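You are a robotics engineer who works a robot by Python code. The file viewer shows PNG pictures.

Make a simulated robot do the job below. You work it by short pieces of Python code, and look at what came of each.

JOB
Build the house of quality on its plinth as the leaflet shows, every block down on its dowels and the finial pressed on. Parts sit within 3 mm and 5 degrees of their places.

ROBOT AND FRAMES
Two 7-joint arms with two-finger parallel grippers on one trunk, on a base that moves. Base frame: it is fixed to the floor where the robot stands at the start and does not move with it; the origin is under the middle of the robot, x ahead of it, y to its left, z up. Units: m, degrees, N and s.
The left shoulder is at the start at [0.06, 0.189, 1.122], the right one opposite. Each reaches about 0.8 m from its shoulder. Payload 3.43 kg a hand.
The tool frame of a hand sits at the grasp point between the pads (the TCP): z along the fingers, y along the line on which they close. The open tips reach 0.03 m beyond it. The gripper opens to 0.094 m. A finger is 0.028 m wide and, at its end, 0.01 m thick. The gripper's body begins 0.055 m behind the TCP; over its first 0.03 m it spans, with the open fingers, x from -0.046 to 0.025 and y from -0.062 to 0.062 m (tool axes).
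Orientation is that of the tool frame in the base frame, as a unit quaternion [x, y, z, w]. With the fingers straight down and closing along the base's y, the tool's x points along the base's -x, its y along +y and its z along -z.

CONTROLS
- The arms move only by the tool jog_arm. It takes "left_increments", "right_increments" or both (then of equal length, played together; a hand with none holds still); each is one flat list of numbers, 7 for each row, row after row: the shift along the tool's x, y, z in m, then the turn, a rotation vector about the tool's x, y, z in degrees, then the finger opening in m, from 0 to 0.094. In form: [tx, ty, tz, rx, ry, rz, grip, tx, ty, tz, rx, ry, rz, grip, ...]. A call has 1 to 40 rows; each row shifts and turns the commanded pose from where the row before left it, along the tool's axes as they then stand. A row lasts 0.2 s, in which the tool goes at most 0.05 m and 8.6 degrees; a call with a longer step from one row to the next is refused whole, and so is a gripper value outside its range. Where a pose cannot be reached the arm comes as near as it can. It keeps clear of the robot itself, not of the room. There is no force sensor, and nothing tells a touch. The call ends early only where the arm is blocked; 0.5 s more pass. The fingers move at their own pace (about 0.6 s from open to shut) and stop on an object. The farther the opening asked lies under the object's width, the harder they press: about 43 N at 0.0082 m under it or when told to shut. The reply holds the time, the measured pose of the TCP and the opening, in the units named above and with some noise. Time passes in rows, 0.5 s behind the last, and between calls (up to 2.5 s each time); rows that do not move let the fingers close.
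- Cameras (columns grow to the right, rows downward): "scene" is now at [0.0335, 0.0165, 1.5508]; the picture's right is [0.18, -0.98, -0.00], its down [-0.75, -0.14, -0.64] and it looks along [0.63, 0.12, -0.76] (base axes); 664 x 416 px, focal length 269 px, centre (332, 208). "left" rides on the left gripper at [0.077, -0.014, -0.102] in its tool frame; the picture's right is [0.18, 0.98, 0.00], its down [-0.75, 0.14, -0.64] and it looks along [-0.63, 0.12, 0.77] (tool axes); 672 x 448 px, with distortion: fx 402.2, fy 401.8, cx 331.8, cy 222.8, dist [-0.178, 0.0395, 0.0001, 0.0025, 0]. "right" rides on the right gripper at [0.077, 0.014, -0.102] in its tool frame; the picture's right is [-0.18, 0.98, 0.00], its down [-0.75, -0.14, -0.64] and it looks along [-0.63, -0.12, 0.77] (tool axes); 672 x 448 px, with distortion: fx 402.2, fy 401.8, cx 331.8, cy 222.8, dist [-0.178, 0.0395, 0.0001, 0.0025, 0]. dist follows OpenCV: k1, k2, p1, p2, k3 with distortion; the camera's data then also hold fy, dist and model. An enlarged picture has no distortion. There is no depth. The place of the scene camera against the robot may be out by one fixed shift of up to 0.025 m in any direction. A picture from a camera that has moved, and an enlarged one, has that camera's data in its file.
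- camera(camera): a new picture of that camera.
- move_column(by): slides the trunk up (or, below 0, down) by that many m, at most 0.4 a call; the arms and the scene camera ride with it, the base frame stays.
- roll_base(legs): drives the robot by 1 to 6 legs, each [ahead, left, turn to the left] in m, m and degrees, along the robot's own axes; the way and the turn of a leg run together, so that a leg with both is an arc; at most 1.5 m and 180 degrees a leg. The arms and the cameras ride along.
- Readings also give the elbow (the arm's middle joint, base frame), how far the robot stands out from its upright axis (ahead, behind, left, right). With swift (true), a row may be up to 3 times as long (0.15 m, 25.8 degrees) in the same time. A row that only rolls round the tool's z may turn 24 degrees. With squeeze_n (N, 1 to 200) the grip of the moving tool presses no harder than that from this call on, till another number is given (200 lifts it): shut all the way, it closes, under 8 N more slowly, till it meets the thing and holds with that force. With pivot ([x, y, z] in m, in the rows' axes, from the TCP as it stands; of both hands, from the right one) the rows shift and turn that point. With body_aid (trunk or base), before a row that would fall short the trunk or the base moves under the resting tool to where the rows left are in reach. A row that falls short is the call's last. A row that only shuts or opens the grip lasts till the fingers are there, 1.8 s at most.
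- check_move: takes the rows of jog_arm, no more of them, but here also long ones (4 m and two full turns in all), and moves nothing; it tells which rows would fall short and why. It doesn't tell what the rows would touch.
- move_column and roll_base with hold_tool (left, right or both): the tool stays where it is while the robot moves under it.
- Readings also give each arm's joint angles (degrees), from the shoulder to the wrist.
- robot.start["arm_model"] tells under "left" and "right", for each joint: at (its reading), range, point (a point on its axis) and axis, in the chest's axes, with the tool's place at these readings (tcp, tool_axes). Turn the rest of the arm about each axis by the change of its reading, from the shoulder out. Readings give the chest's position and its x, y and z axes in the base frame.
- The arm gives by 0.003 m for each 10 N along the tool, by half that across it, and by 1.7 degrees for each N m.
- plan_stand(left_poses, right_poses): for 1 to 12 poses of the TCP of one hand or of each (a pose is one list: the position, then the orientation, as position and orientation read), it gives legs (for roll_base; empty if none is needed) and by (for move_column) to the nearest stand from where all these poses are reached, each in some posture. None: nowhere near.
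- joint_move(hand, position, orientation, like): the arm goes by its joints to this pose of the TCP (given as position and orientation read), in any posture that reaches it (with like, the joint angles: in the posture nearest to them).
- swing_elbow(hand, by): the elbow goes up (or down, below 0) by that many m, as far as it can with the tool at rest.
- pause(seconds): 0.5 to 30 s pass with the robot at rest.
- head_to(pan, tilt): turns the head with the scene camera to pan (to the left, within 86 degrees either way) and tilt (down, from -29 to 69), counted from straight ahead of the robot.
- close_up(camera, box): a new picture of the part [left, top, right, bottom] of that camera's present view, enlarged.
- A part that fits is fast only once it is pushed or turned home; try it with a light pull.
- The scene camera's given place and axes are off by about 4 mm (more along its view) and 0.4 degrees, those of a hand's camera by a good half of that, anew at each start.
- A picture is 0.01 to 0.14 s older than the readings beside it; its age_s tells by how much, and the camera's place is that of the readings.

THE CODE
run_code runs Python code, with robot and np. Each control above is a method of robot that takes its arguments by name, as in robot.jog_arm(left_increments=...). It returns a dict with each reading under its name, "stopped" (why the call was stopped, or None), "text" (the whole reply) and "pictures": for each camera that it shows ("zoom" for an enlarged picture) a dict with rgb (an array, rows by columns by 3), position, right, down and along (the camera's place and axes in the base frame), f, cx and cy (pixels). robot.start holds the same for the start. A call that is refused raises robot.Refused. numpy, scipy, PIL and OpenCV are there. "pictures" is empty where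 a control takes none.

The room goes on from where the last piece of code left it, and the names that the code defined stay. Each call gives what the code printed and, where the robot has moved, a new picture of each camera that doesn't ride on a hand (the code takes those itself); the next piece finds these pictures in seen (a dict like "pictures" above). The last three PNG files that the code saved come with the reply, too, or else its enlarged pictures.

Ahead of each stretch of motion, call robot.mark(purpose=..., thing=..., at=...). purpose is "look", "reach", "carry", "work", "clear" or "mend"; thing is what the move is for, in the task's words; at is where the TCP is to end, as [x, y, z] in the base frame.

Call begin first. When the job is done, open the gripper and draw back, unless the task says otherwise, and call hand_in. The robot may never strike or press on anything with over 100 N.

Request:
begin()

```text
The code runs in /workdir/runs/start0.
time_s: 0.0
left_position: [0.3723, 0.1804, 1.1021]
left_orientation: [0.001, 1.0, 0.0, 0.0]
left_gripper_width: 0.0941
left_joint angles: [-1.5, 6.3, 0.2, 118.5, 0.0, 55.0, 1.5]
left_elbow: [0.1299, 0.1878, 1.4339]
right_position: [0.273, -0.3426, 1.0982]
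right_orientation: [0.0, 1.0, -0.001, 0.0]
right_gripper_width: 0.0938
right_joint angles: [35.8, -0.4, -2.4, 130.2, -0.1, 52.5, -35.7]
right_elbow: [0.0798, -0.2027, 1.4411]
trunk travel left (down, up): [-0.694, 0.296]
robot x, y, heading: [0.0004, 0.0016, 0.1]
stands out: [0.418, 0.23, 0.256, 0.405]
chest position: [0.001, -0.0004, 1.1212]
chest axes: [[1.0, 0.0, -0.0007], [0.0, 1.0, 0.0003], [0.0007, -0.0003, 1.0]]
head pan, tilt: [10.4, 49.8]
at 0 s; pictures: scene
```

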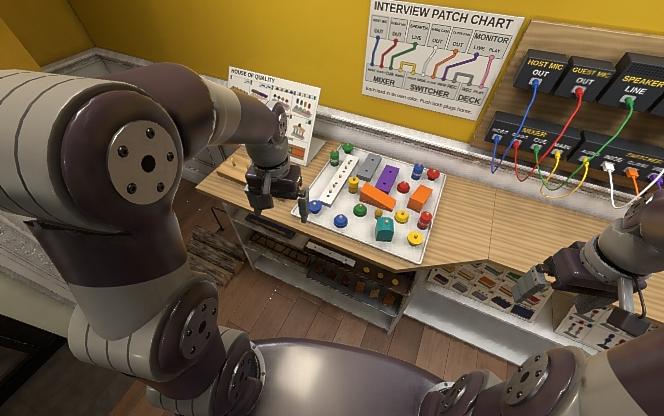

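```python
import json
from PIL import Image
print(robot.start.keys())
print(robot.start['text'] if 'text' in robot.start else '')
print(robot.start['arm_model'])
def save(p,name):
    Image.fromarray(np.asarray(p['rgb']).astype(np.uint8)).save(name)
r=robot.close_up(camera='scene',box=[285,135,455,275]); z1=r['pictures']['zoom']; save(z1,'a.png'); print({k:v for k,v in z1.items() if k!='rgb'}, z1['rgb'].shape)
r=robot.close_up(camera='scene',box=[215,60,345,170]); z2=r['pictures']['zoom']; save(z2,'b.png')
r=robot.camera(camera='left'); save(r['pictures']['left'],'c.png')
```

```text
dict_keys(['stopped', 'text', 'time_s', 'left_position', 'left_orientation', 'left_gripper_width', 'left_joint angles', 'left_elbow', 'right_position', 'right_orientation', 'right_gripper_width', 'right_joint angles', 'right_elbow', 'trunk travel left (down, up)', 'robot x, y, heading', 'stands out', 'chest position', 'chest axes', 'head pan, tilt', 'pictures', 'arm_model'])
time_s: 0.0
left_position: [0.3723, 0.1804, 1.1021]
left_orientation: [0.001, 1.0, 0.0, 0.0]
left_gripper_width: 0.0941
left_joint angles: [-1.5, 6.3, 0.2, 118.5, 0.0, 55.0, 1.5]
left_elbow: [0.1299, 0.1878, 1.4339]
right_position: [0.273, -0.3426, 1.0982]
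right_orientation: [0.0, 1.0, -0.001, 0.0]
right_gripper_width: 0.0938
right_joint angles: [35.8, -0.4, -2.4, 130.2, -0.1, 52.5, -35.7]
right_elbow: [0.0798, -0.2027, 1.4411]
trunk travel left (down, up): [-0.694, 0.296]
robot x, y, heading: [0.0004, 0.0016, 0.1]
stands out: [0.418, 0.23, 0.256, 0.405]
chest position: [0.001, -0.0004, 1.1212]
chest axes: [[1.0, 0.0, -0.0007], [0.0, 1.0, 0.0003], [0.0007, -0.0003, 1.0]]
head pan, tilt: [10.4, 49.8]
{'left': {'at': [-1.51, 6.3, 0.18, 118.51, -0.01, 55.01, 1.5], 'range': [[-129.0, 129.0], [-18.0, 155.0], [-26.0, 95.0], [2.0, 147.0], [-164.0, 164.0], [-115.0, 55.0], [-172.0, 172.0]], 'point': [[0.0593, 0.1892, -0.0996], [0.0593, 0.1892, 0.0004], [0.0766, 0.1888, 0.1582], [0.1288, 0.1875, 0.3121], [0.2196, 0.1851, 0.2909], [0.3703, 0.1811, 0.1855], [0.3704, 0.1811, 0.1155]], 'axis': [[-0.0007, 0.0003, 1.0], [0.0263, 0.9997, -0.0003], [0.0263, 0.9997, -0.0003], [0.0263, 0.9997, -0.0003], [-0.8194, 0.0217, 0.5729], [0.0264, 0.9997, -0.0002], [-0.0007, 0.0002, 1.0]], 'slides': [False, False, False, False, False, False, False], 'tcp': [0.3705, 0.181, -0.0195], 'tool_axes': [[-1.0, 0.0001, -0.0007], [0.0001, 1.0, -0.0002], [0.0007, -0.0002, -1.0]]}, 'right': {'at': [35.8, -0.36, -2.44, 130.18, -0.07, 52.55, -35.7], 'range': [[-129.0, 129.0], [-18.0, 155.0], [-26.0, 95.0], [2.0, 147.0], [-164.0, 164.0], [-115.0, 55.0], [-172.0, 172.0]], 'point': [[0.0593, -0.1885, -0.0995], [0.0593, -0.1885, 0.0005], [0.0583, -0.1878, 0.1593], [0.0801, -0.2035, 0.3195], [0.1529, -0.2561, 0.2946], [0.2715, -0.3416, 0.183], [0.2716, -0.3417, 0.113]], 'axis': [[0.0007, -0.0003, -1.0], [0.5849, 0.8111, 0.0001], [0.5849, 0.8111, 0.0001], [0.5849, 0.8111, 0.0001], [0.6448, -0.4649, -0.6067], [0.5843, 0.8115, -0.0008], [0.001, -0.0017, -1.0]], 'slides': [False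, False, False, False, False, False, False], 'tcp': [0.2717, -0.3419, -0.022], 'tool_axes': [[-1.0, 0.001, -0.001], [0.001, 1.0, -0.0017], [0.001, -0.0017, -1.0]]}}
{'position': array([0.0335, 0.0165, 1.5508]), 'right': array([ 1.811e-01, -9.835e-01, -4.000e-04]), 'down': array([-0.7521, -0.1382, -0.6444]), 'along': array([ 0.6337,  0.117 , -0.7647]), 'f': 800.2, 'cx': 219.1, 'cy': 216.9, 'age_s': 0.038} (416, 664, 3)
at 0 s; pictures: a.png, b.png, c.png
```

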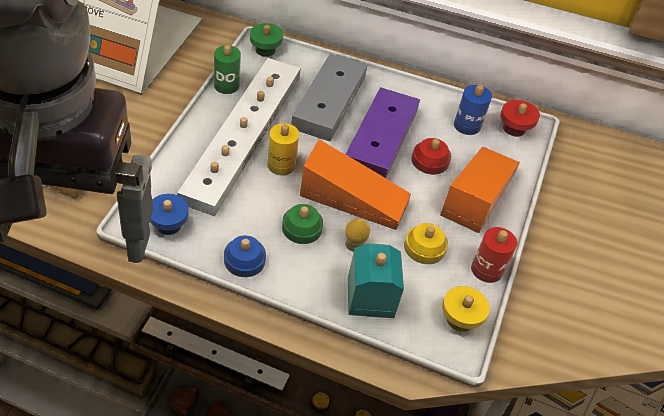

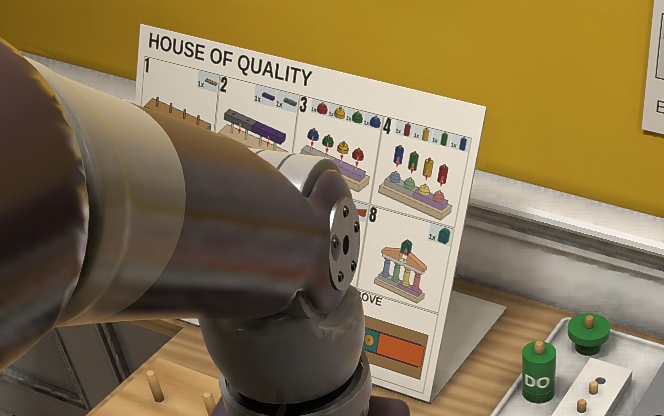

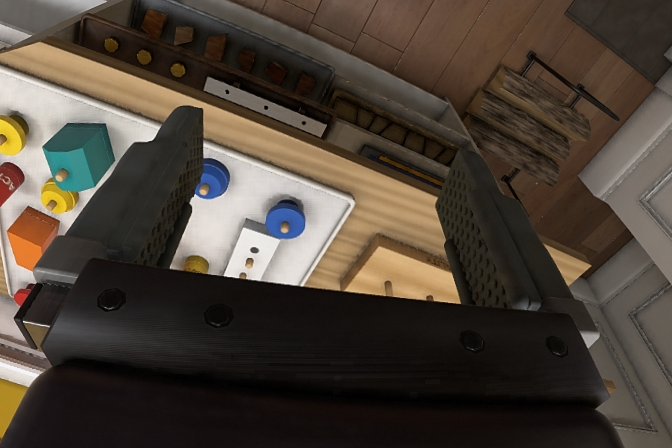

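```python
r=robot.camera(camera='right'); save(r['pictures']['right'],'a.png'); print({k:v for k,v in r['pictures']['right'].items() if k!='rgb'})
r=robot.close_up(camera='scene',box=[185,110,345,230]); z2=r['pictures']['zoom']; save(z2,'b.png')
r=robot.close_up(camera='left',box=[300,180,620,330]); save(r['pictures']['zoom'],'c.png'); print({k:v for k,v in r['pictures']['zoom'].items() if k!='rgb'})
r=robot.camera(camera='left'); L0=r['pictures']['left'];print({k:v for k,v in L0.items() if k!='rgb'})
```

```text
{'position': array([ 0.1956, -0.3284,  1.2005]), 'right': array([0.1859, 0.9826, 0.001 ]), 'down': array([ 0.7529, -0.1432,  0.6424]), 'along': array([ 0.6313, -0.1186, -0.7663]), 'f': 402.2, 'cx': 331.8, 'cy': 222.8, 'fy': 401.8, 'dist': array([-1.78e-01,  3.95e-02,  1.00e-04,  2.50e-03,  0.00e+00]), 'model': 'radial', 'age_s': 0.023}
{'position': array([0.294 , 0.1661, 1.2029]), 'right': array([-1.833e-01,  9.830e-01,  3.000e-04]), 'down': array([0.7537, 0.1403, 0.6421]), 'along': array([ 0.6312,  0.1179, -0.7666]), 'f': 764.9, 'cx': 61.5, 'cy': 154.9, 'age_s': 0.033}
{'position': array([0.294 , 0.1661, 1.2029]), 'right': array([-1.833e-01,  9.830e-01,  3.000e-04]), 'down': array([0.7537, 0.1403, 0.6421]), 'along': array([ 0.6312,  0.1179, -0.7666]), 'f': 402.2, 'cx': 331.8, 'cy': 222.8, 'fy': 401.8, 'dist': array([-1.78e-01,  3.95e-02,  1.00e-04,  2.50e-03,  0.00e+00]), 'model': 'radial', 'age_s': 0.033}
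at 0 s; pictures: a.png, b.png, c.png
```

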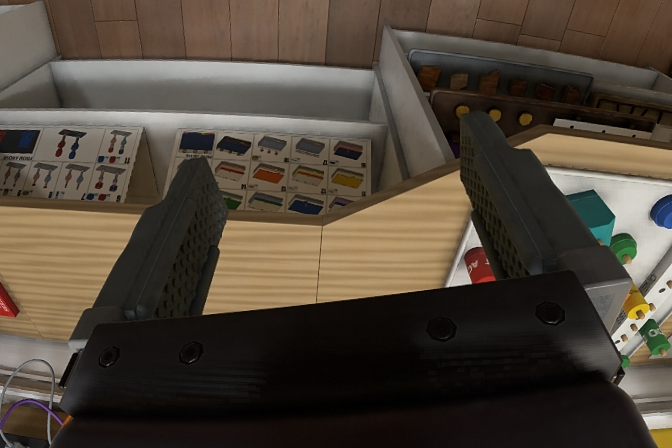

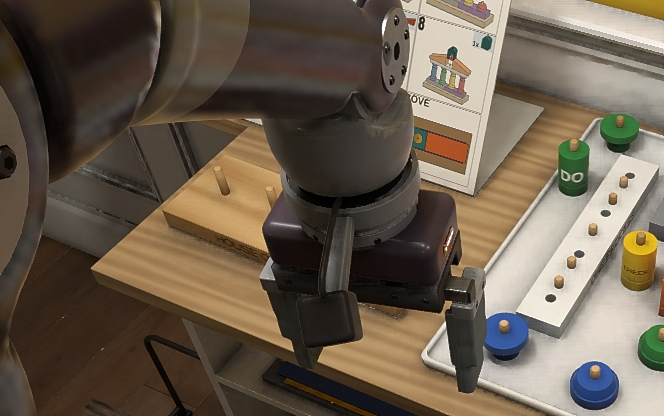

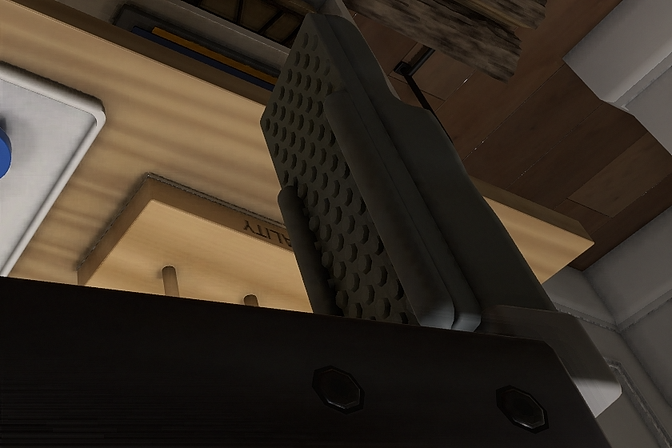

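```python
import cv2
from scipy.spatial.transform import Rotation as Rot
np.set_printoptions(precision=4,suppress=True)
def ray(p,u,v):
    if 'dist' in p and p.get('dist') is not None:
        K=np.array([[p['f'],0,p['cx']],[0,p['fy'],p['cy']],[0,0,1.]])
        x,y=cv2.undistortPointsIter(np.array([[[u,v]]],float),K,np.array(p['dist'],float),None,None,(3,100,1e-9))[0,0]
    else:
        x=(u-p['cx'])/p['f']; y=(v-p['cy'])/p['f']
    d=np.array(p['along'])+x*np.array(p['right'])+y*np.array(p['down'])
    return np.array(p['position']),d/np.linalg.norm(d)
def proj(p,X):
    X=np.atleast_2d(np.array(X,float))-p['position']
    c=np.stack([X@p['right'],X@p['down'],X@p['along']],-1)
    x=c[:,0]/c[:,2]; y=c[:,1]/c[:,2]
    if 'dist' in p and p.get('dist') is not None:
        k1,k2,p1,p2,k3=p['dist']; r2=x*x+y*y; s=1+k1*r2+k2*r2**2+k3*r2**3
        x,y=x*s+2*p1*x*y+p2*(r2+2*x*x), y*s+p1*(r2+2*y*y)+2*p2*x*y
        return np.stack([p['f']*x+p['cx'],p['fy']*y+p['cy']],-1)
    return np.stack([p['f']*x+p['cx'],p['f']*y+p['cy']],-1)
def tri(*obs):
    A=np.zeros((3,3));b=np.zeros(3);R=[]
    for p,u,v in obs:
        o,d=ray(p,u,v); M=np.eye(3)-np.outer(d,d); A+=M;b+=M@o;R.append((o,M))
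    X=np.linalg.solve(A,b)
    return X,[round(float(np.linalg.norm(M@(X-o))),4) for o,M in R]
def onz(p,u,v,z):
    o,d=ray(p,u,v); return o+d*(z-o[2])/d[2]
print(tri((z1,168,203),(L0,285,228)))
print(tri((z1,245,243),(L0,203,190)))
print(tri((z1,381,256),(L0,61,176)))
print(tri((z1,207,181),(L0,254,250)))
print(tri((z1,98,233),(L0,355,199)))
```

```text
(array([0.5612, 0.1689, 0.9108]), [0.0091, 0.0091])
(array([0.5386, 0.0837, 0.8946]), [0.0067, 0.0067])
(array([ 0.5338, -0.0543,  0.9106]), [0.0071, 0.0071])
(array([0.6267, 0.139 , 0.8808]), [0.0092, 0.0092])
(array([0.4661, 0.2128, 0.9723]), [0.006, 0.006])
at 0 s; pictures: none, as the robot has not moved
```

```python
S0=robot.start['pictures']['scene']
for z in (0.85,0.87):
    print('z',z)
    for n,(u,v) in dict(tl=(195,187),tfr=(396,272),tmid=(492,259),tfar=(640,235),trayFL=(292,211),trayFR=(420,265),trayBR=(446,175),trayBL=(342,144),plinthL=(217,172),leaf=(307,165)).items():
        print(n,onz(S0,u,v,z))
print(onz(L0,355,199,0.87), onz(L0,378,235,0.87),onz(L0,590,262,0.86))
print(robot.plan_stand(left_poses=[[0.75,0.1,0.88,0,1,0,0],[0.7,-0.13,0.88,0,1,0,0],[0.62,0.42,0.88,0,1,0,0],[0.62,0.32,1.12,0,1,0,0]])['text'])
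```

```text
z 0.85
tl [0.6224 0.6328 0.85  ]
tfr [ 0.4137 -0.0977  0.85  ]
tmid [ 0.5067 -0.3734  0.85  ]
tfar [ 0.68   -0.8464  0.85  ]
trayFL [0.5769 0.254  0.85  ]
trayFR [ 0.4485 -0.1652  0.85  ]
trayBR [ 0.8535 -0.272   0.85  ]
trayBL [0.9722 0.1464 0.85  ]
plinthL [0.7121 0.5903 0.85  ]
leaf [0.8139 0.2605 0.85  ]
z 0.87
tl [0.6056 0.6152 0.87  ]
tfr [ 0.4028 -0.0944  0.87  ]
tmid [ 0.4932 -0.3623  0.87  ]
tfar [ 0.6615 -0.8218  0.87  ]
trayFL [0.5614 0.2472 0.87  ]
trayFR [ 0.4367 -0.16    0.87  ]
trayBR [ 0.8301 -0.2638  0.87  ]
trayBL [0.9454 0.1427 0.87  ]
plinthL [0.6927 0.5739 0.87  ]
leaf [0.7917 0.2535 0.87  ]
[0.5323 0.2349 0.87  ] [0.5761 0.2709 0.87  ] [0.5804 0.5651 0.86  ]
legs: [[0.225, -0.075, 0.0], [0.0, 0.0, -15.0]]
by: 0.1
at 0 s; pictures: scene
```

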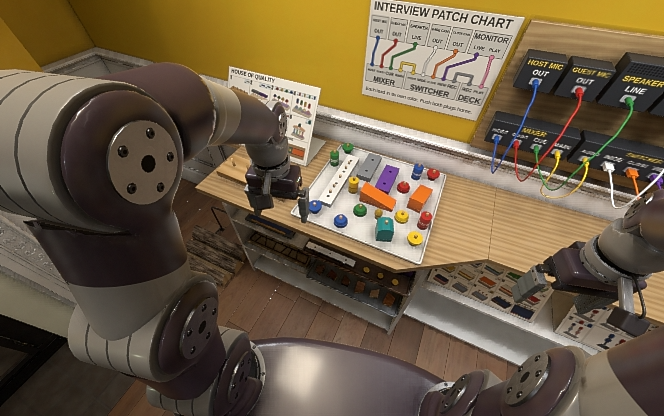

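```python
rs=[robot.camera(camera='left') for i in range(8)]
print(rs[0].keys()); print(rs[0]['text'])
for r in rs: print(r.get('left_position'),r.get('left_orientation'),r['pictures']['left']['position'],r['pictures']['left']['along'],r.get('time_s'))
```

```text
dict_keys(['stopped', 'text', 'taken', 'pictures'])
taken
None None [0.294  0.1661 1.2029] [ 0.6312  0.1179 -0.7666] None
None None [0.294  0.1661 1.2029] [ 0.6312  0.1179 -0.7666] None
None None [0.294  0.1661 1.2029] [ 0.6312  0.1179 -0.7666] None
None None [0.294  0.1661 1.2029] [ 0.6312  0.1179 -0.7666] None
None None [0.294  0.1661 1.2029] [ 0.6312  0.1179 -0.7666] None
None None [0.294  0.1661 1.2029] [ 0.6312  0.1179 -0.7666] None
None None [0.294  0.1661 1.2029] [ 0.6312  0.1179 -0.7666] None
None None [0.294  0.1661 1.2029] [ 0.6312  0.1179 -0.7666] None
at 0 s; pictures: none, as the robot has not moved
```

```python
from scipy.spatial.transform import Slerp
R0=Rot.from_quat([0,1,0,0])
def ori(yaw=0,tilt=0,spin=0):
    return Rot.from_euler('z',yaw,degrees=True)*Rot.from_euler('y',-tilt,degrees=True)*R0*Rot.from_euler('z',spin,degrees=True)
cmd={h:dict(p=np.array(robot.start[h+'_position']),R=Rot.from_quat(robot.start[h+'_orientation']),g=0.094) for h in('left','right')}
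cmd['left']['p']=np.array([0.3717,0.1805,1.1019]); cmd['left']['R']=R0
last=robot.start
LOG=[]
def W(p=None,R=None,g=None,v=0.042,b=0.03):
    return dict(p=None if p is None else np.array(p,float),R=R,g=g,v=v,b=b)
def plan(h,wps,acc=0.016,wmax=7.8):
    c=cmd[h]; P=[c['p']];RR=[c['R']];G=[c['g']];V=[];B=[]
    for w in wps:
        P.append(P[-1] if w['p'] is None else w['p']); RR.append(RR[-1] if w['R'] is None else w['R']); G.append(G[-1] if w['g'] is None else w['g']); V.append(w['v']);B.append(w['b'])
    n=len(wps); N=200
    s=np.linspace(0,n,n*N+1); P=np.array(P)
    lin=lambda s:np.stack([np.interp(s,np.arange(n+1),P[:,k]) for k in range(3)],-1)
    X=lin(s); L=np.linalg.norm(np.diff(P,axis=0),axis=1)
    for i in range(1,n):
        b=min(B[i-1],0.49*L[i-1],0.49*L[i])
        if b<1e-4: continue
        s0=i-b/L[i-1]; s1=i+b/L[i]; A=lin(np.array([s0]))[0]; C=lin(np.array([s1]))[0]
        m=(s>=s0)&(s<=s1); t=np.where(s[m]<i,0.5*(s[m]-s0)/(i-s0),0.5+0.5*(s[m]-i)/(s1-i))[:,None]
        X[m]=(1-t)**2*A+2*t*(1-t)*P[i]+t*t*C
    sl=Slerp(np.arange(n+1),Rot.concatenate(RR)); Rs=sl(s)
    dl=np.linalg.norm(np.diff(X,axis=0),axis=1); da=np.degrees((Rs[:-1].inv()*Rs[1:]).magnitude())
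    d=np.maximum(np.maximum(dl,da*0.042/wmax),1e-9)
    vl=np.repeat(V,N); vl=np.where(dl>1e-9,np.minimum(vl*d/np.maximum(dl,1e-12),np.where(dl>=da*0.042/wmax,0.047,0.042)),0.042)
    vv=np.minimum(np.r_[vl[0],vl],np.r_[vl,vl[-1]]); vv[0]=vv[-1]=min(0.004,vl[-1],vl[0])
    for i in range(len(d)): vv[i+1]=min(vv[i+1],np.sqrt(vv[i]**2+2*acc*d[i]))
    for i in range(len(d)-1,-1,-1): vv[i]=min(vv[i],np.sqrt(vv[i+1]**2+2*acc*d[i]))
    T=np.r_[0,np.cumsum(d/(0.5*(vv[1:]+vv[:-1])))]
    k=max(1,int(np.ceil(T[-1]))); ss=np.interp(np.arange(1,k+1)*T[-1]/k,T,s); ss[-1]=n
    out=[(np.array([np.interp(q,s,X[:,j]) for j in range(3)]),sl(q),float(np.interp(q,np.arange(n+1),G))) for q in ss]
    return out
def torows(h,poses):
    p,R=cmd[h]['p'],cmd[h]['R']; rows=[]
    for q,Q,g in poses:
        rows+=list(R.inv().apply(q-p))+list((R.inv()*Q).as_rotvec(degrees=True))+[min(0.094,max(0,g))]; p,R=q,Q
    return [float(x) for x in rows]
def report(h,r):
    mp=np.array(r[h+'_position']); mR=Rot.from_quat(r[h+'_orientation'])
    print(f"t={r['time_s']} {h} pos",mp,'err mm',np.round((mp-cmd[h]['p'])*1000,1),'rot err',np.round((mR*cmd[h]['R'].inv()).as_rotvec(degrees=True),2),'grip',r[h+'_gripper_width'],'J',r[h+'_joint angles'],'stopped',r['stopped'])
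def play(h,poses,**kw):
    global last
    for i in range(0,len(poses),40):
        ps=poses[i:i+40]
        r=robot.jog_arm(**{h+'_increments':torows(h,ps)},**kw); last=r
        cmd[h].update(p=ps[-1][0].copy(),R=ps[-1][1],g=ps[-1][2]); LOG.append((h,cmd[h]['p'].copy(),cmd[h]['R'],r))
        report(h,r)
        if r['stopped']:
            print(r['text']); cmd[h].update(p=np.array(r[h+'_position']),R=Rot.from_quat(r[h+'_orientation'])); raise RuntimeError('stopped')
    return r
def go(h,wps,check=True,**kw):
    ps=plan(h,wps)
    return play(h,ps,**kw)
def chk(h,wps):
    ps=plan(h,wps); r=robot.check_move(**{h+'_increments':torows(h,ps[:40])}); print(len(ps),'rows:',r['text']); return r
wp=[W([0.38,0.44,1.13],ori(0,18))]
chk('left',wp)
```

```text
9 rows: every row is in reach
at 0 s; pictures: scene
```

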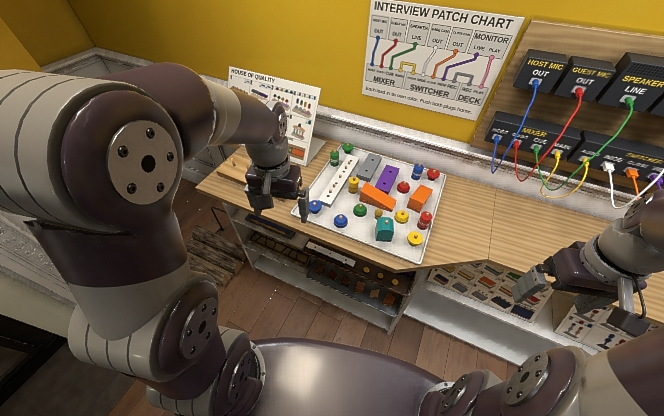

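```python
def cu(cam,box,name=None):
    p=robot.close_up(camera=cam,box=[int(b) for b in box])['pictures']['zoom']
    if name: save(p,name)
    return p
def cam(c,name=None):
    p=robot.camera(camera=c)['pictures'][c]
    if name: save(p,name)
    return p
La=cu('left',[180,150,360,285]); Lb=cu('left',[0,100,180,280]); Lc=cu('left',[330,210,470,310]); Ra=cu('right',[520,150,672,370])
Sh=cu('scene',[230,150,330,230]); RA0=cam('right')
robot.mark(purpose='look',thing='leaflet and plinth',at=[0.38,0.44,1.13])
go('left',wp)
S1=cam('scene')
L1=cam('left','a.png')
Sl=cu('scene',[222,62,328,168],'b.png')
Sp=cu('scene',[200,135,310,215],'c.png')
```

```text
t=3.0 left pos [0.3792 0.4408 1.1303] err mm [-0.8  0.8  0.3] rot err [-0.17  0.05  0.32] grip 0.0941 J [44.5, 13.0, 0.0, 105.3, 16.5, 50.0, -53.6] stopped None
at 3 s; pictures: scene, a.png, b.png, c.png
```

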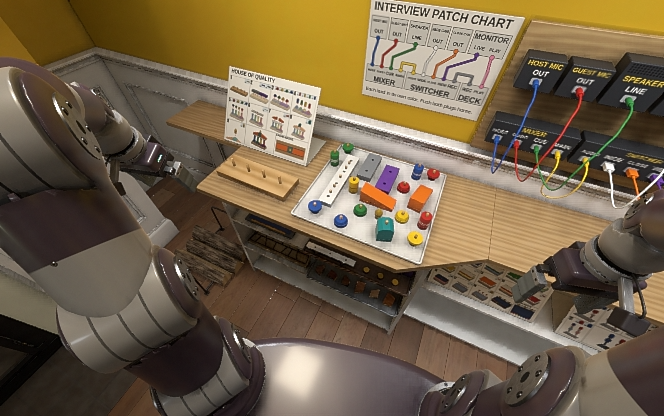

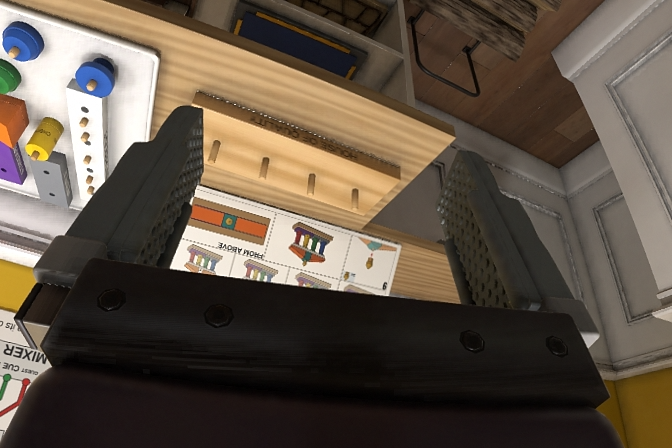

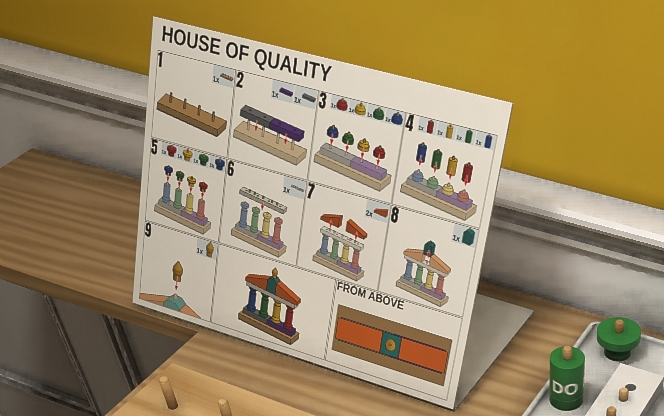

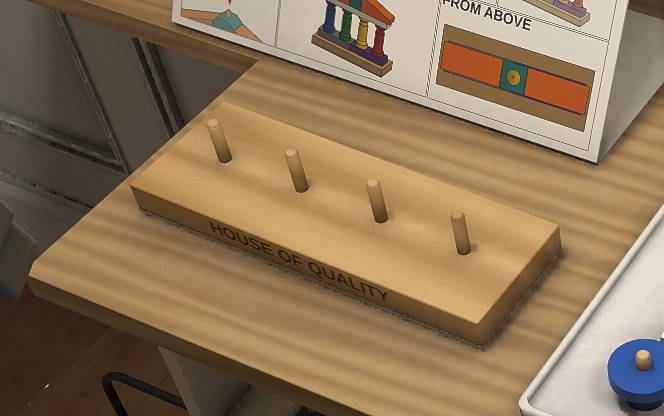

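```python
def big(p,name,box=None,s=2,rot=False):
    im=Image.fromarray(np.asarray(p['rgb']).astype(np.uint8))
    if box: im=im.crop(box)
    im=im.resize((int(im.width*s),int(im.height*s)),Image.LANCZOS)
    if rot: im=im.rotate(180)
    im.save(name)
p=cu('scene',[222,74,280,126]); big(p,'a.png',s=1.8)
p=cu('scene',[265,80,325,128]); big(p,'b.png',s=1.8)
p=cu('left',[170,180,410,310]); big(p,'c.png',s=1.8,rot=True)
```

```text
at 3 s; pictures: a.png, b.png, c.png
```

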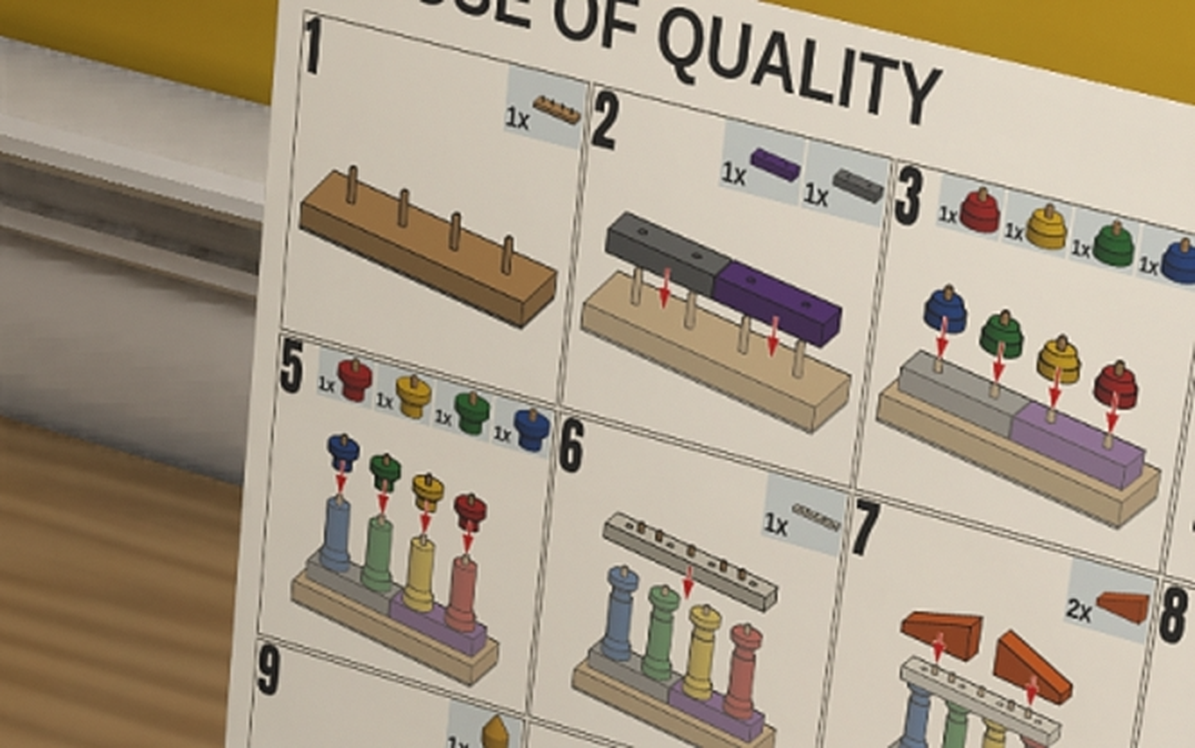

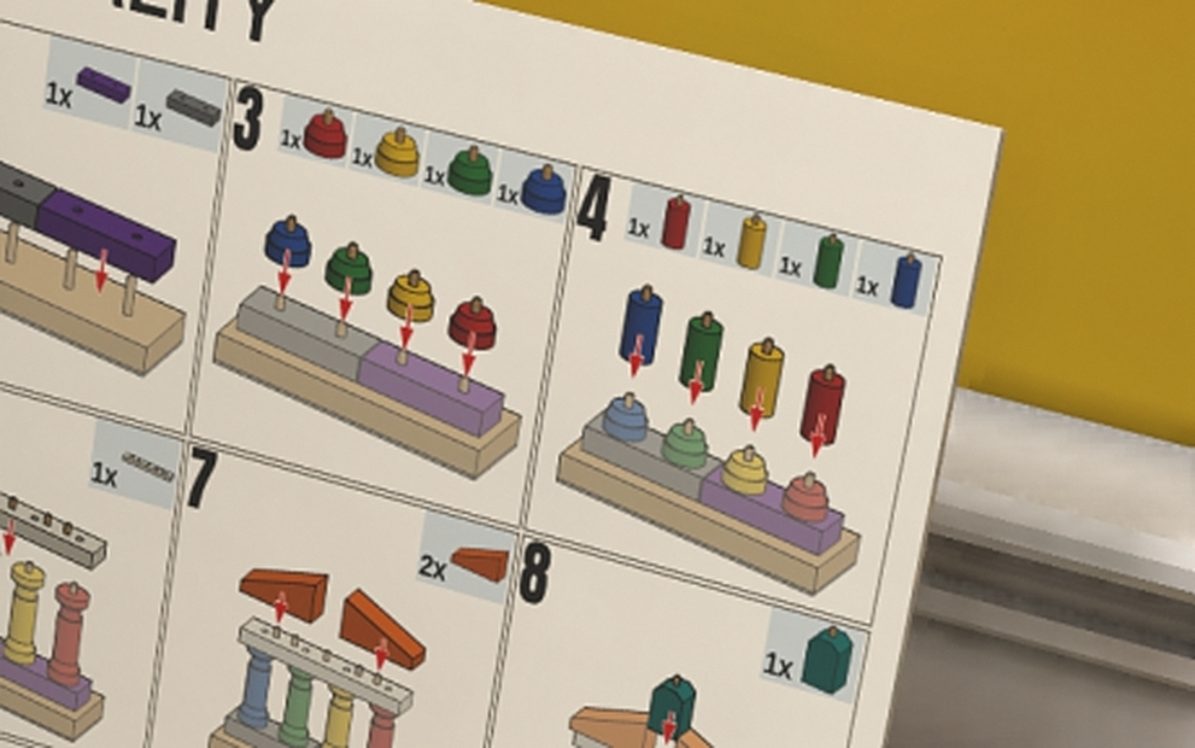

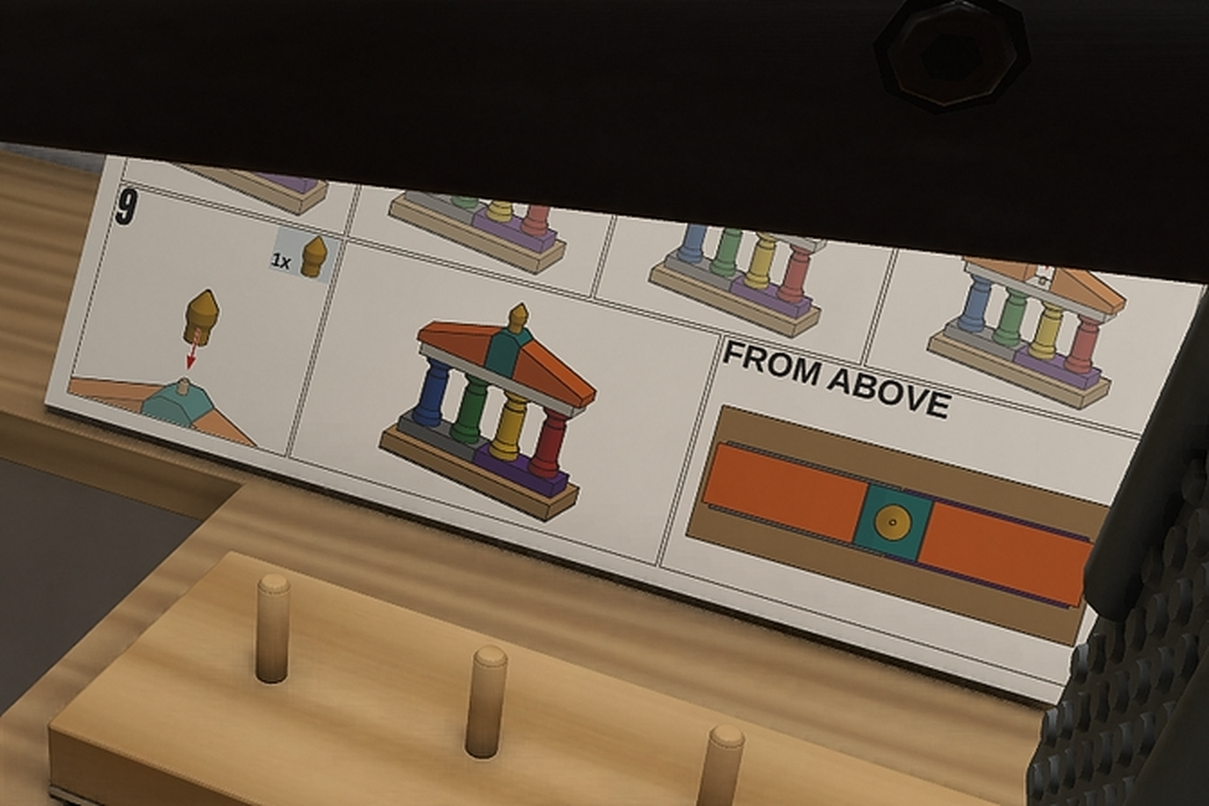

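```python
p=cu('scene',[250,102,320,146]); big(p,'a.png',s=1.8)
T1=cu('scene',[315,138,405,198]); big(T1,'b.png',s=1.8)
T2=cu('scene',[350,182,445,250]); big(T2,'c.png',s=1.8)
```

```text
at 3 s; pictures: a.png, b.png, c.png
```

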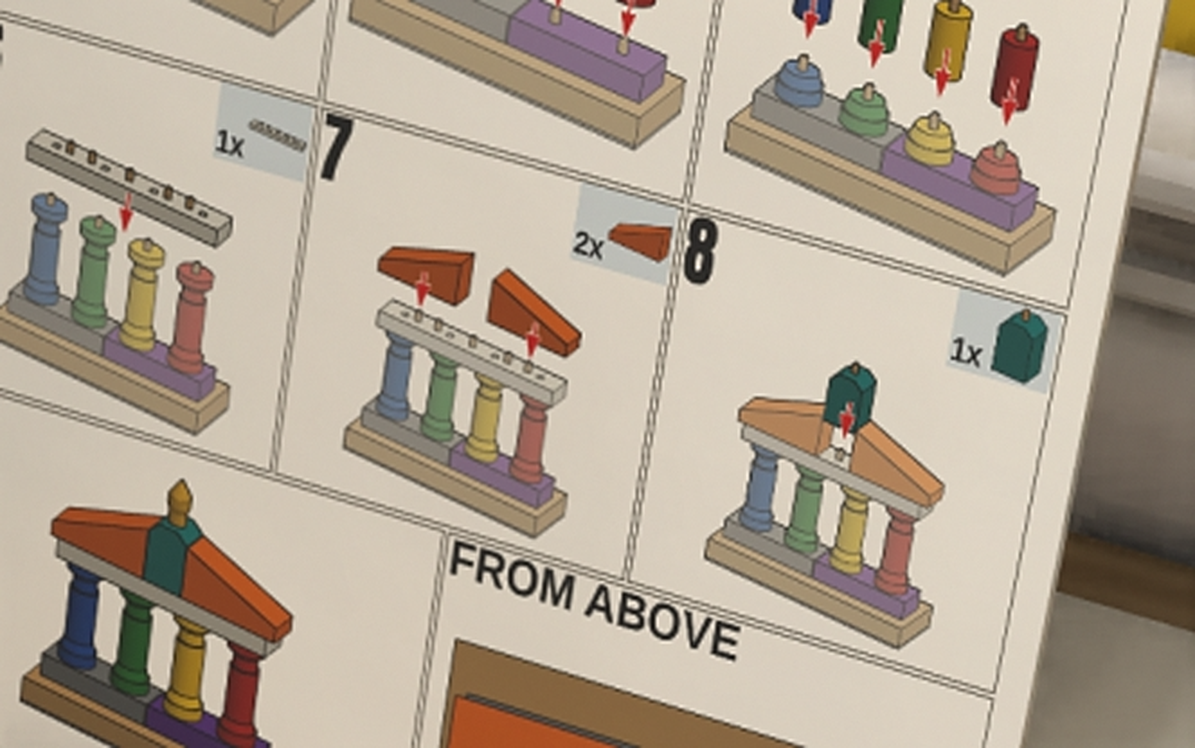

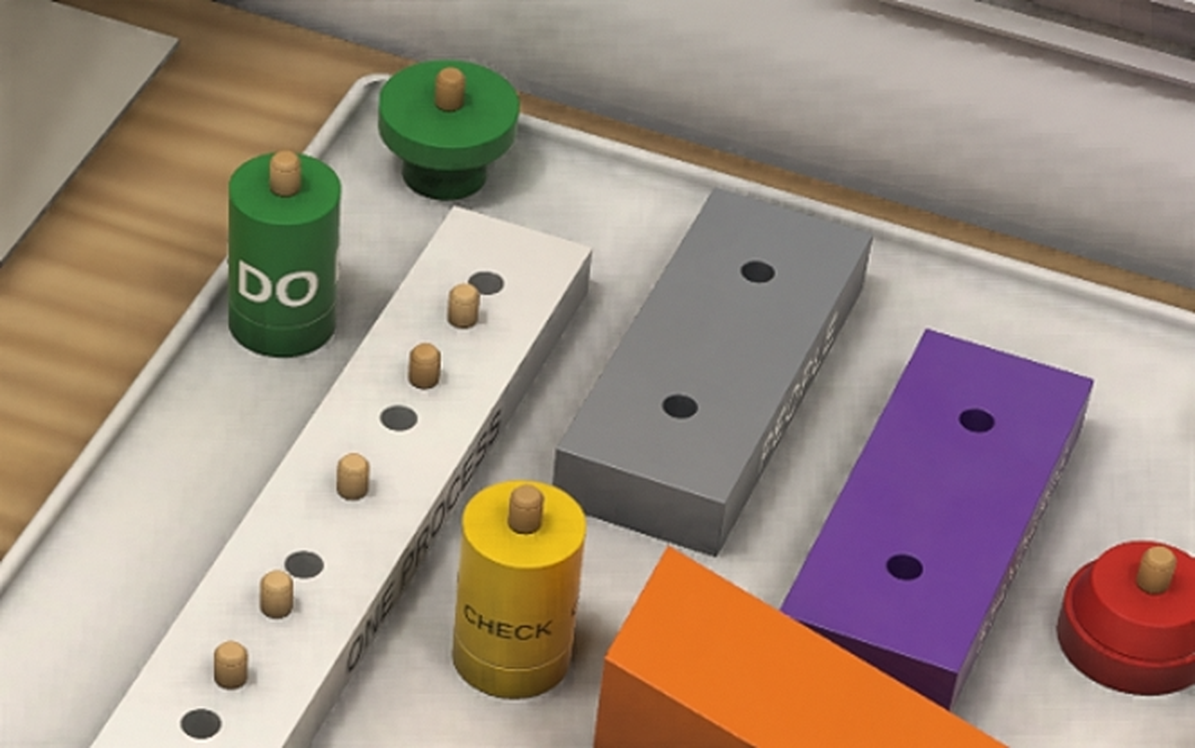

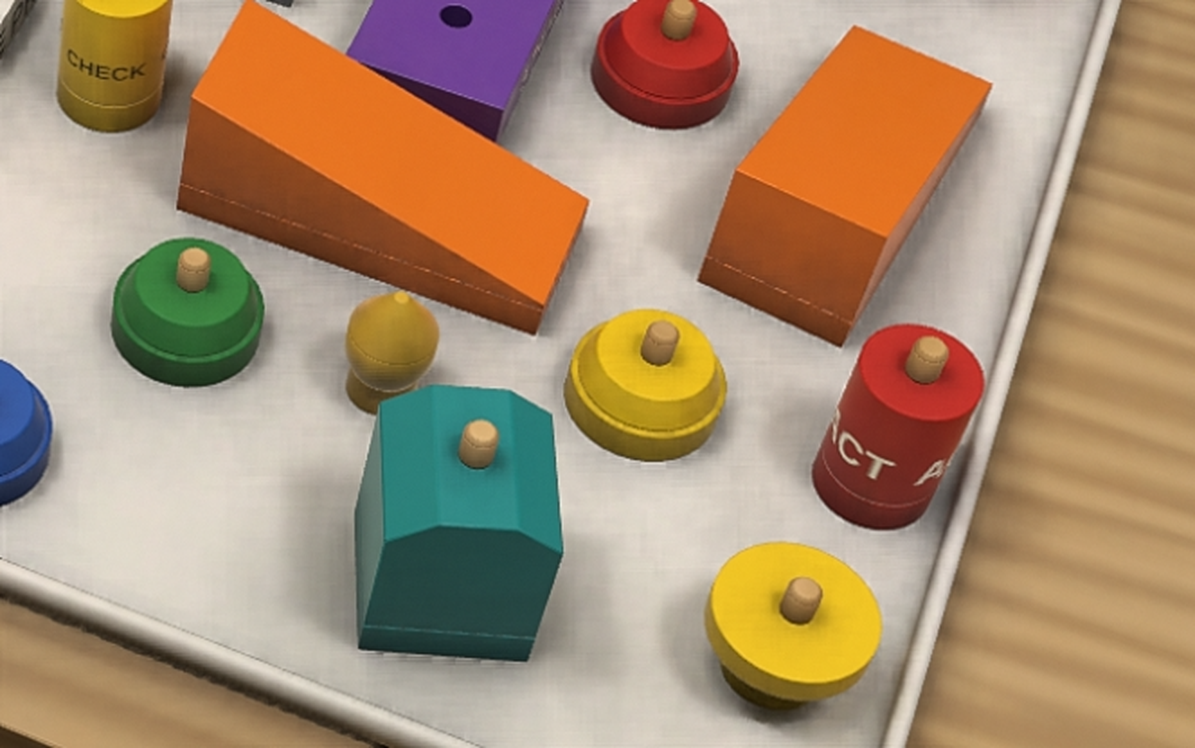

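```python
L1a=cu('left',[0,10,170,125],'a.png'); L1b=cu('left',[0,100,170,215],'b.png'); L1c=cu('left',[190,80,410,230],'c.png')
print({k:v for k,v in S1.items() if k!='rgb'}); print({k:v for k,v in L1.items() if k!='rgb'}); print(last['text'])
```

```text
{'position': array([0.0334, 0.0174, 1.5508]), 'right': array([ 0.1811, -0.9835,  0.0001]), 'down': array([-0.7521, -0.1386, -0.6444]), 'along': array([ 0.6337,  0.1166, -0.7647]), 'f': 269.3, 'cx': 332.0, 'cy': 208.0, 'age_s': 0.045}
{'position': array([0.2754, 0.4273, 1.2038]), 'right': array([-0.1778,  0.9822, -0.0608]), 'down': array([0.5203, 0.1463, 0.8414]), 'along': array([ 0.8353,  0.118 , -0.537 ]), 'f': 402.2, 'cx': 331.8, 'cy': 222.8, 'fy': 401.8, 'dist': array([-0.178 ,  0.0395,  0.0001,  0.0025,  0.    ]), 'model': 'radial', 'age_s': 0.04}
time_s: 3.0
left_position: [0.3792, 0.4408, 1.1303]
left_orientation: [-0.003, 0.988, -0.001, 0.156]
left_gripper_width: 0.0941
left_joint angles: [44.5, 13.0, 0.0, 105.3, 16.5, 50.0, -53.6]
left_elbow: [0.1354, 0.2636, 1.4239]
right_position: [0.2729, -0.3433, 1.0998]
right_orientation: [0.0, 1.0, -0.001, -0.001]
right_gripper_width: 0.0938
right_joint angles: [35.8, -0.4, -2.4, 130.2, -0.1, 52.6, -35.7]
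right_elbow: [0.0798, -0.2027, 1.4411]
left joints allow a turn about the tool's z of: [110.0, -220.0]
trunk travel left (down, up): [-0.694, 0.296]
robot x, y, heading: [0.0004, 0.0016, 0.1]
stands out: [0.406, 0.23, 0.503, 0.404]
chest position: [-0.0003, -0.0007, 1.1214]
chest axes: [[1.0, 0.0, -0.0006], [0.0, 1.0, -0.0002], [0.0006, 0.0002, 1.0]]
head pan, tilt: [10.4, 49.8]
at 3 s; pictures: a.png, b.png, c.png
```

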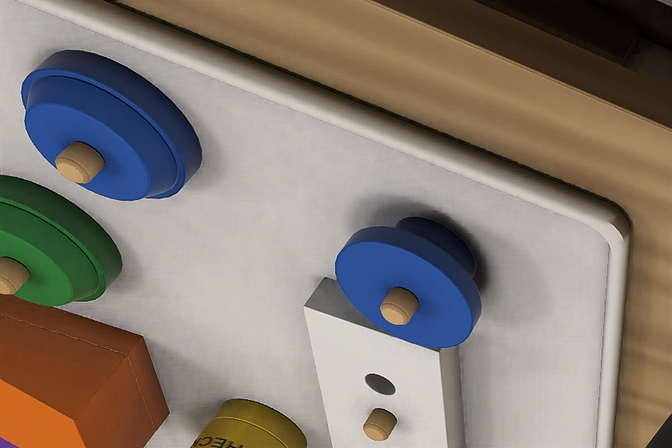

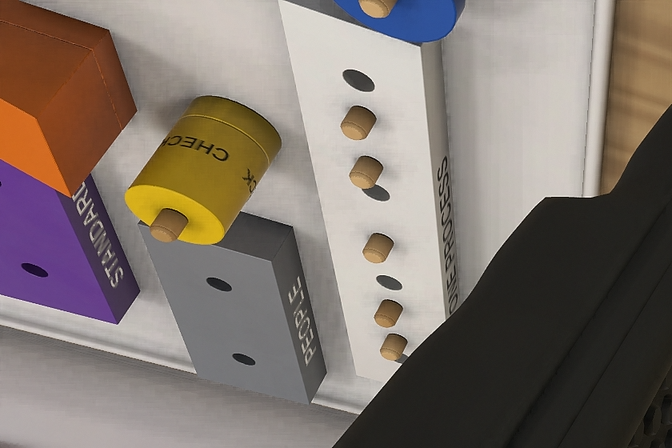

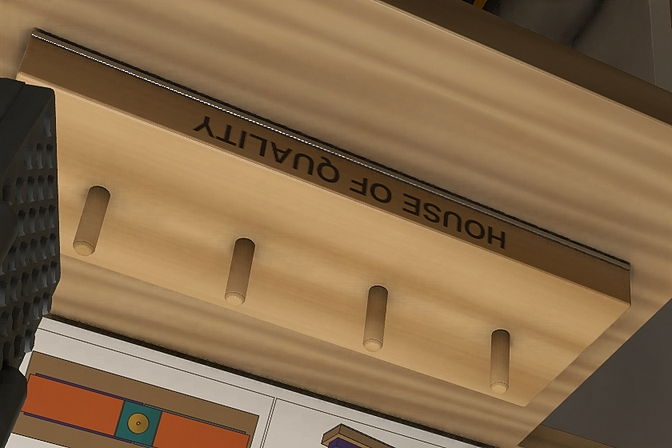

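```python
save(La,'a.png'); save(Lb,'b.png'); T3=cu('scene',[288,175,378,235],'c.png')
```

```text
at 3 s; pictures: a.png, b.png, c.png
```

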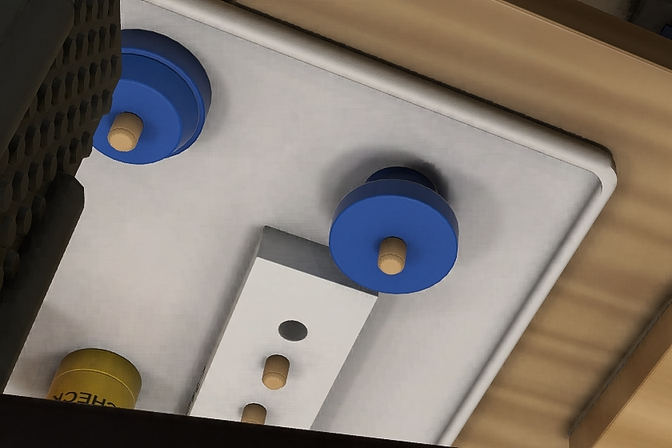

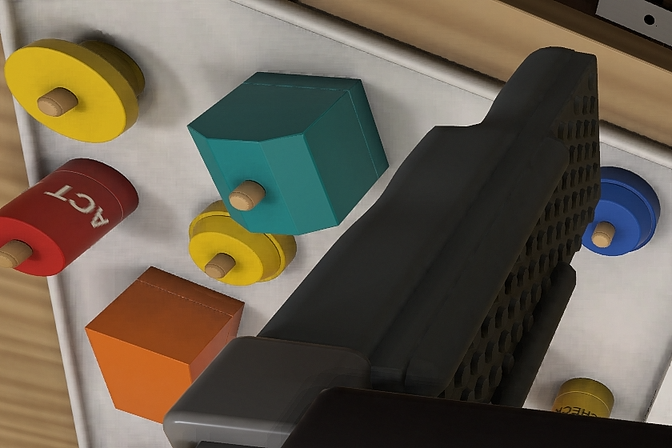

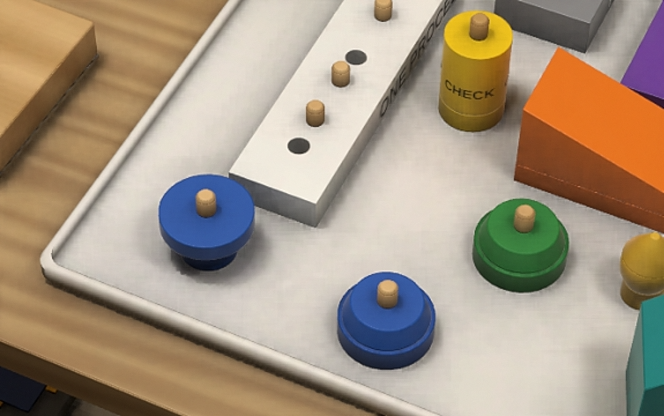

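```python
save(Lc,'a.png'); save(Ra,'b.png'); T4=cu('scene',[380,152,460,206],'c.png')
```

```text
at 3 s; pictures: a.png, b.png, c.png
```

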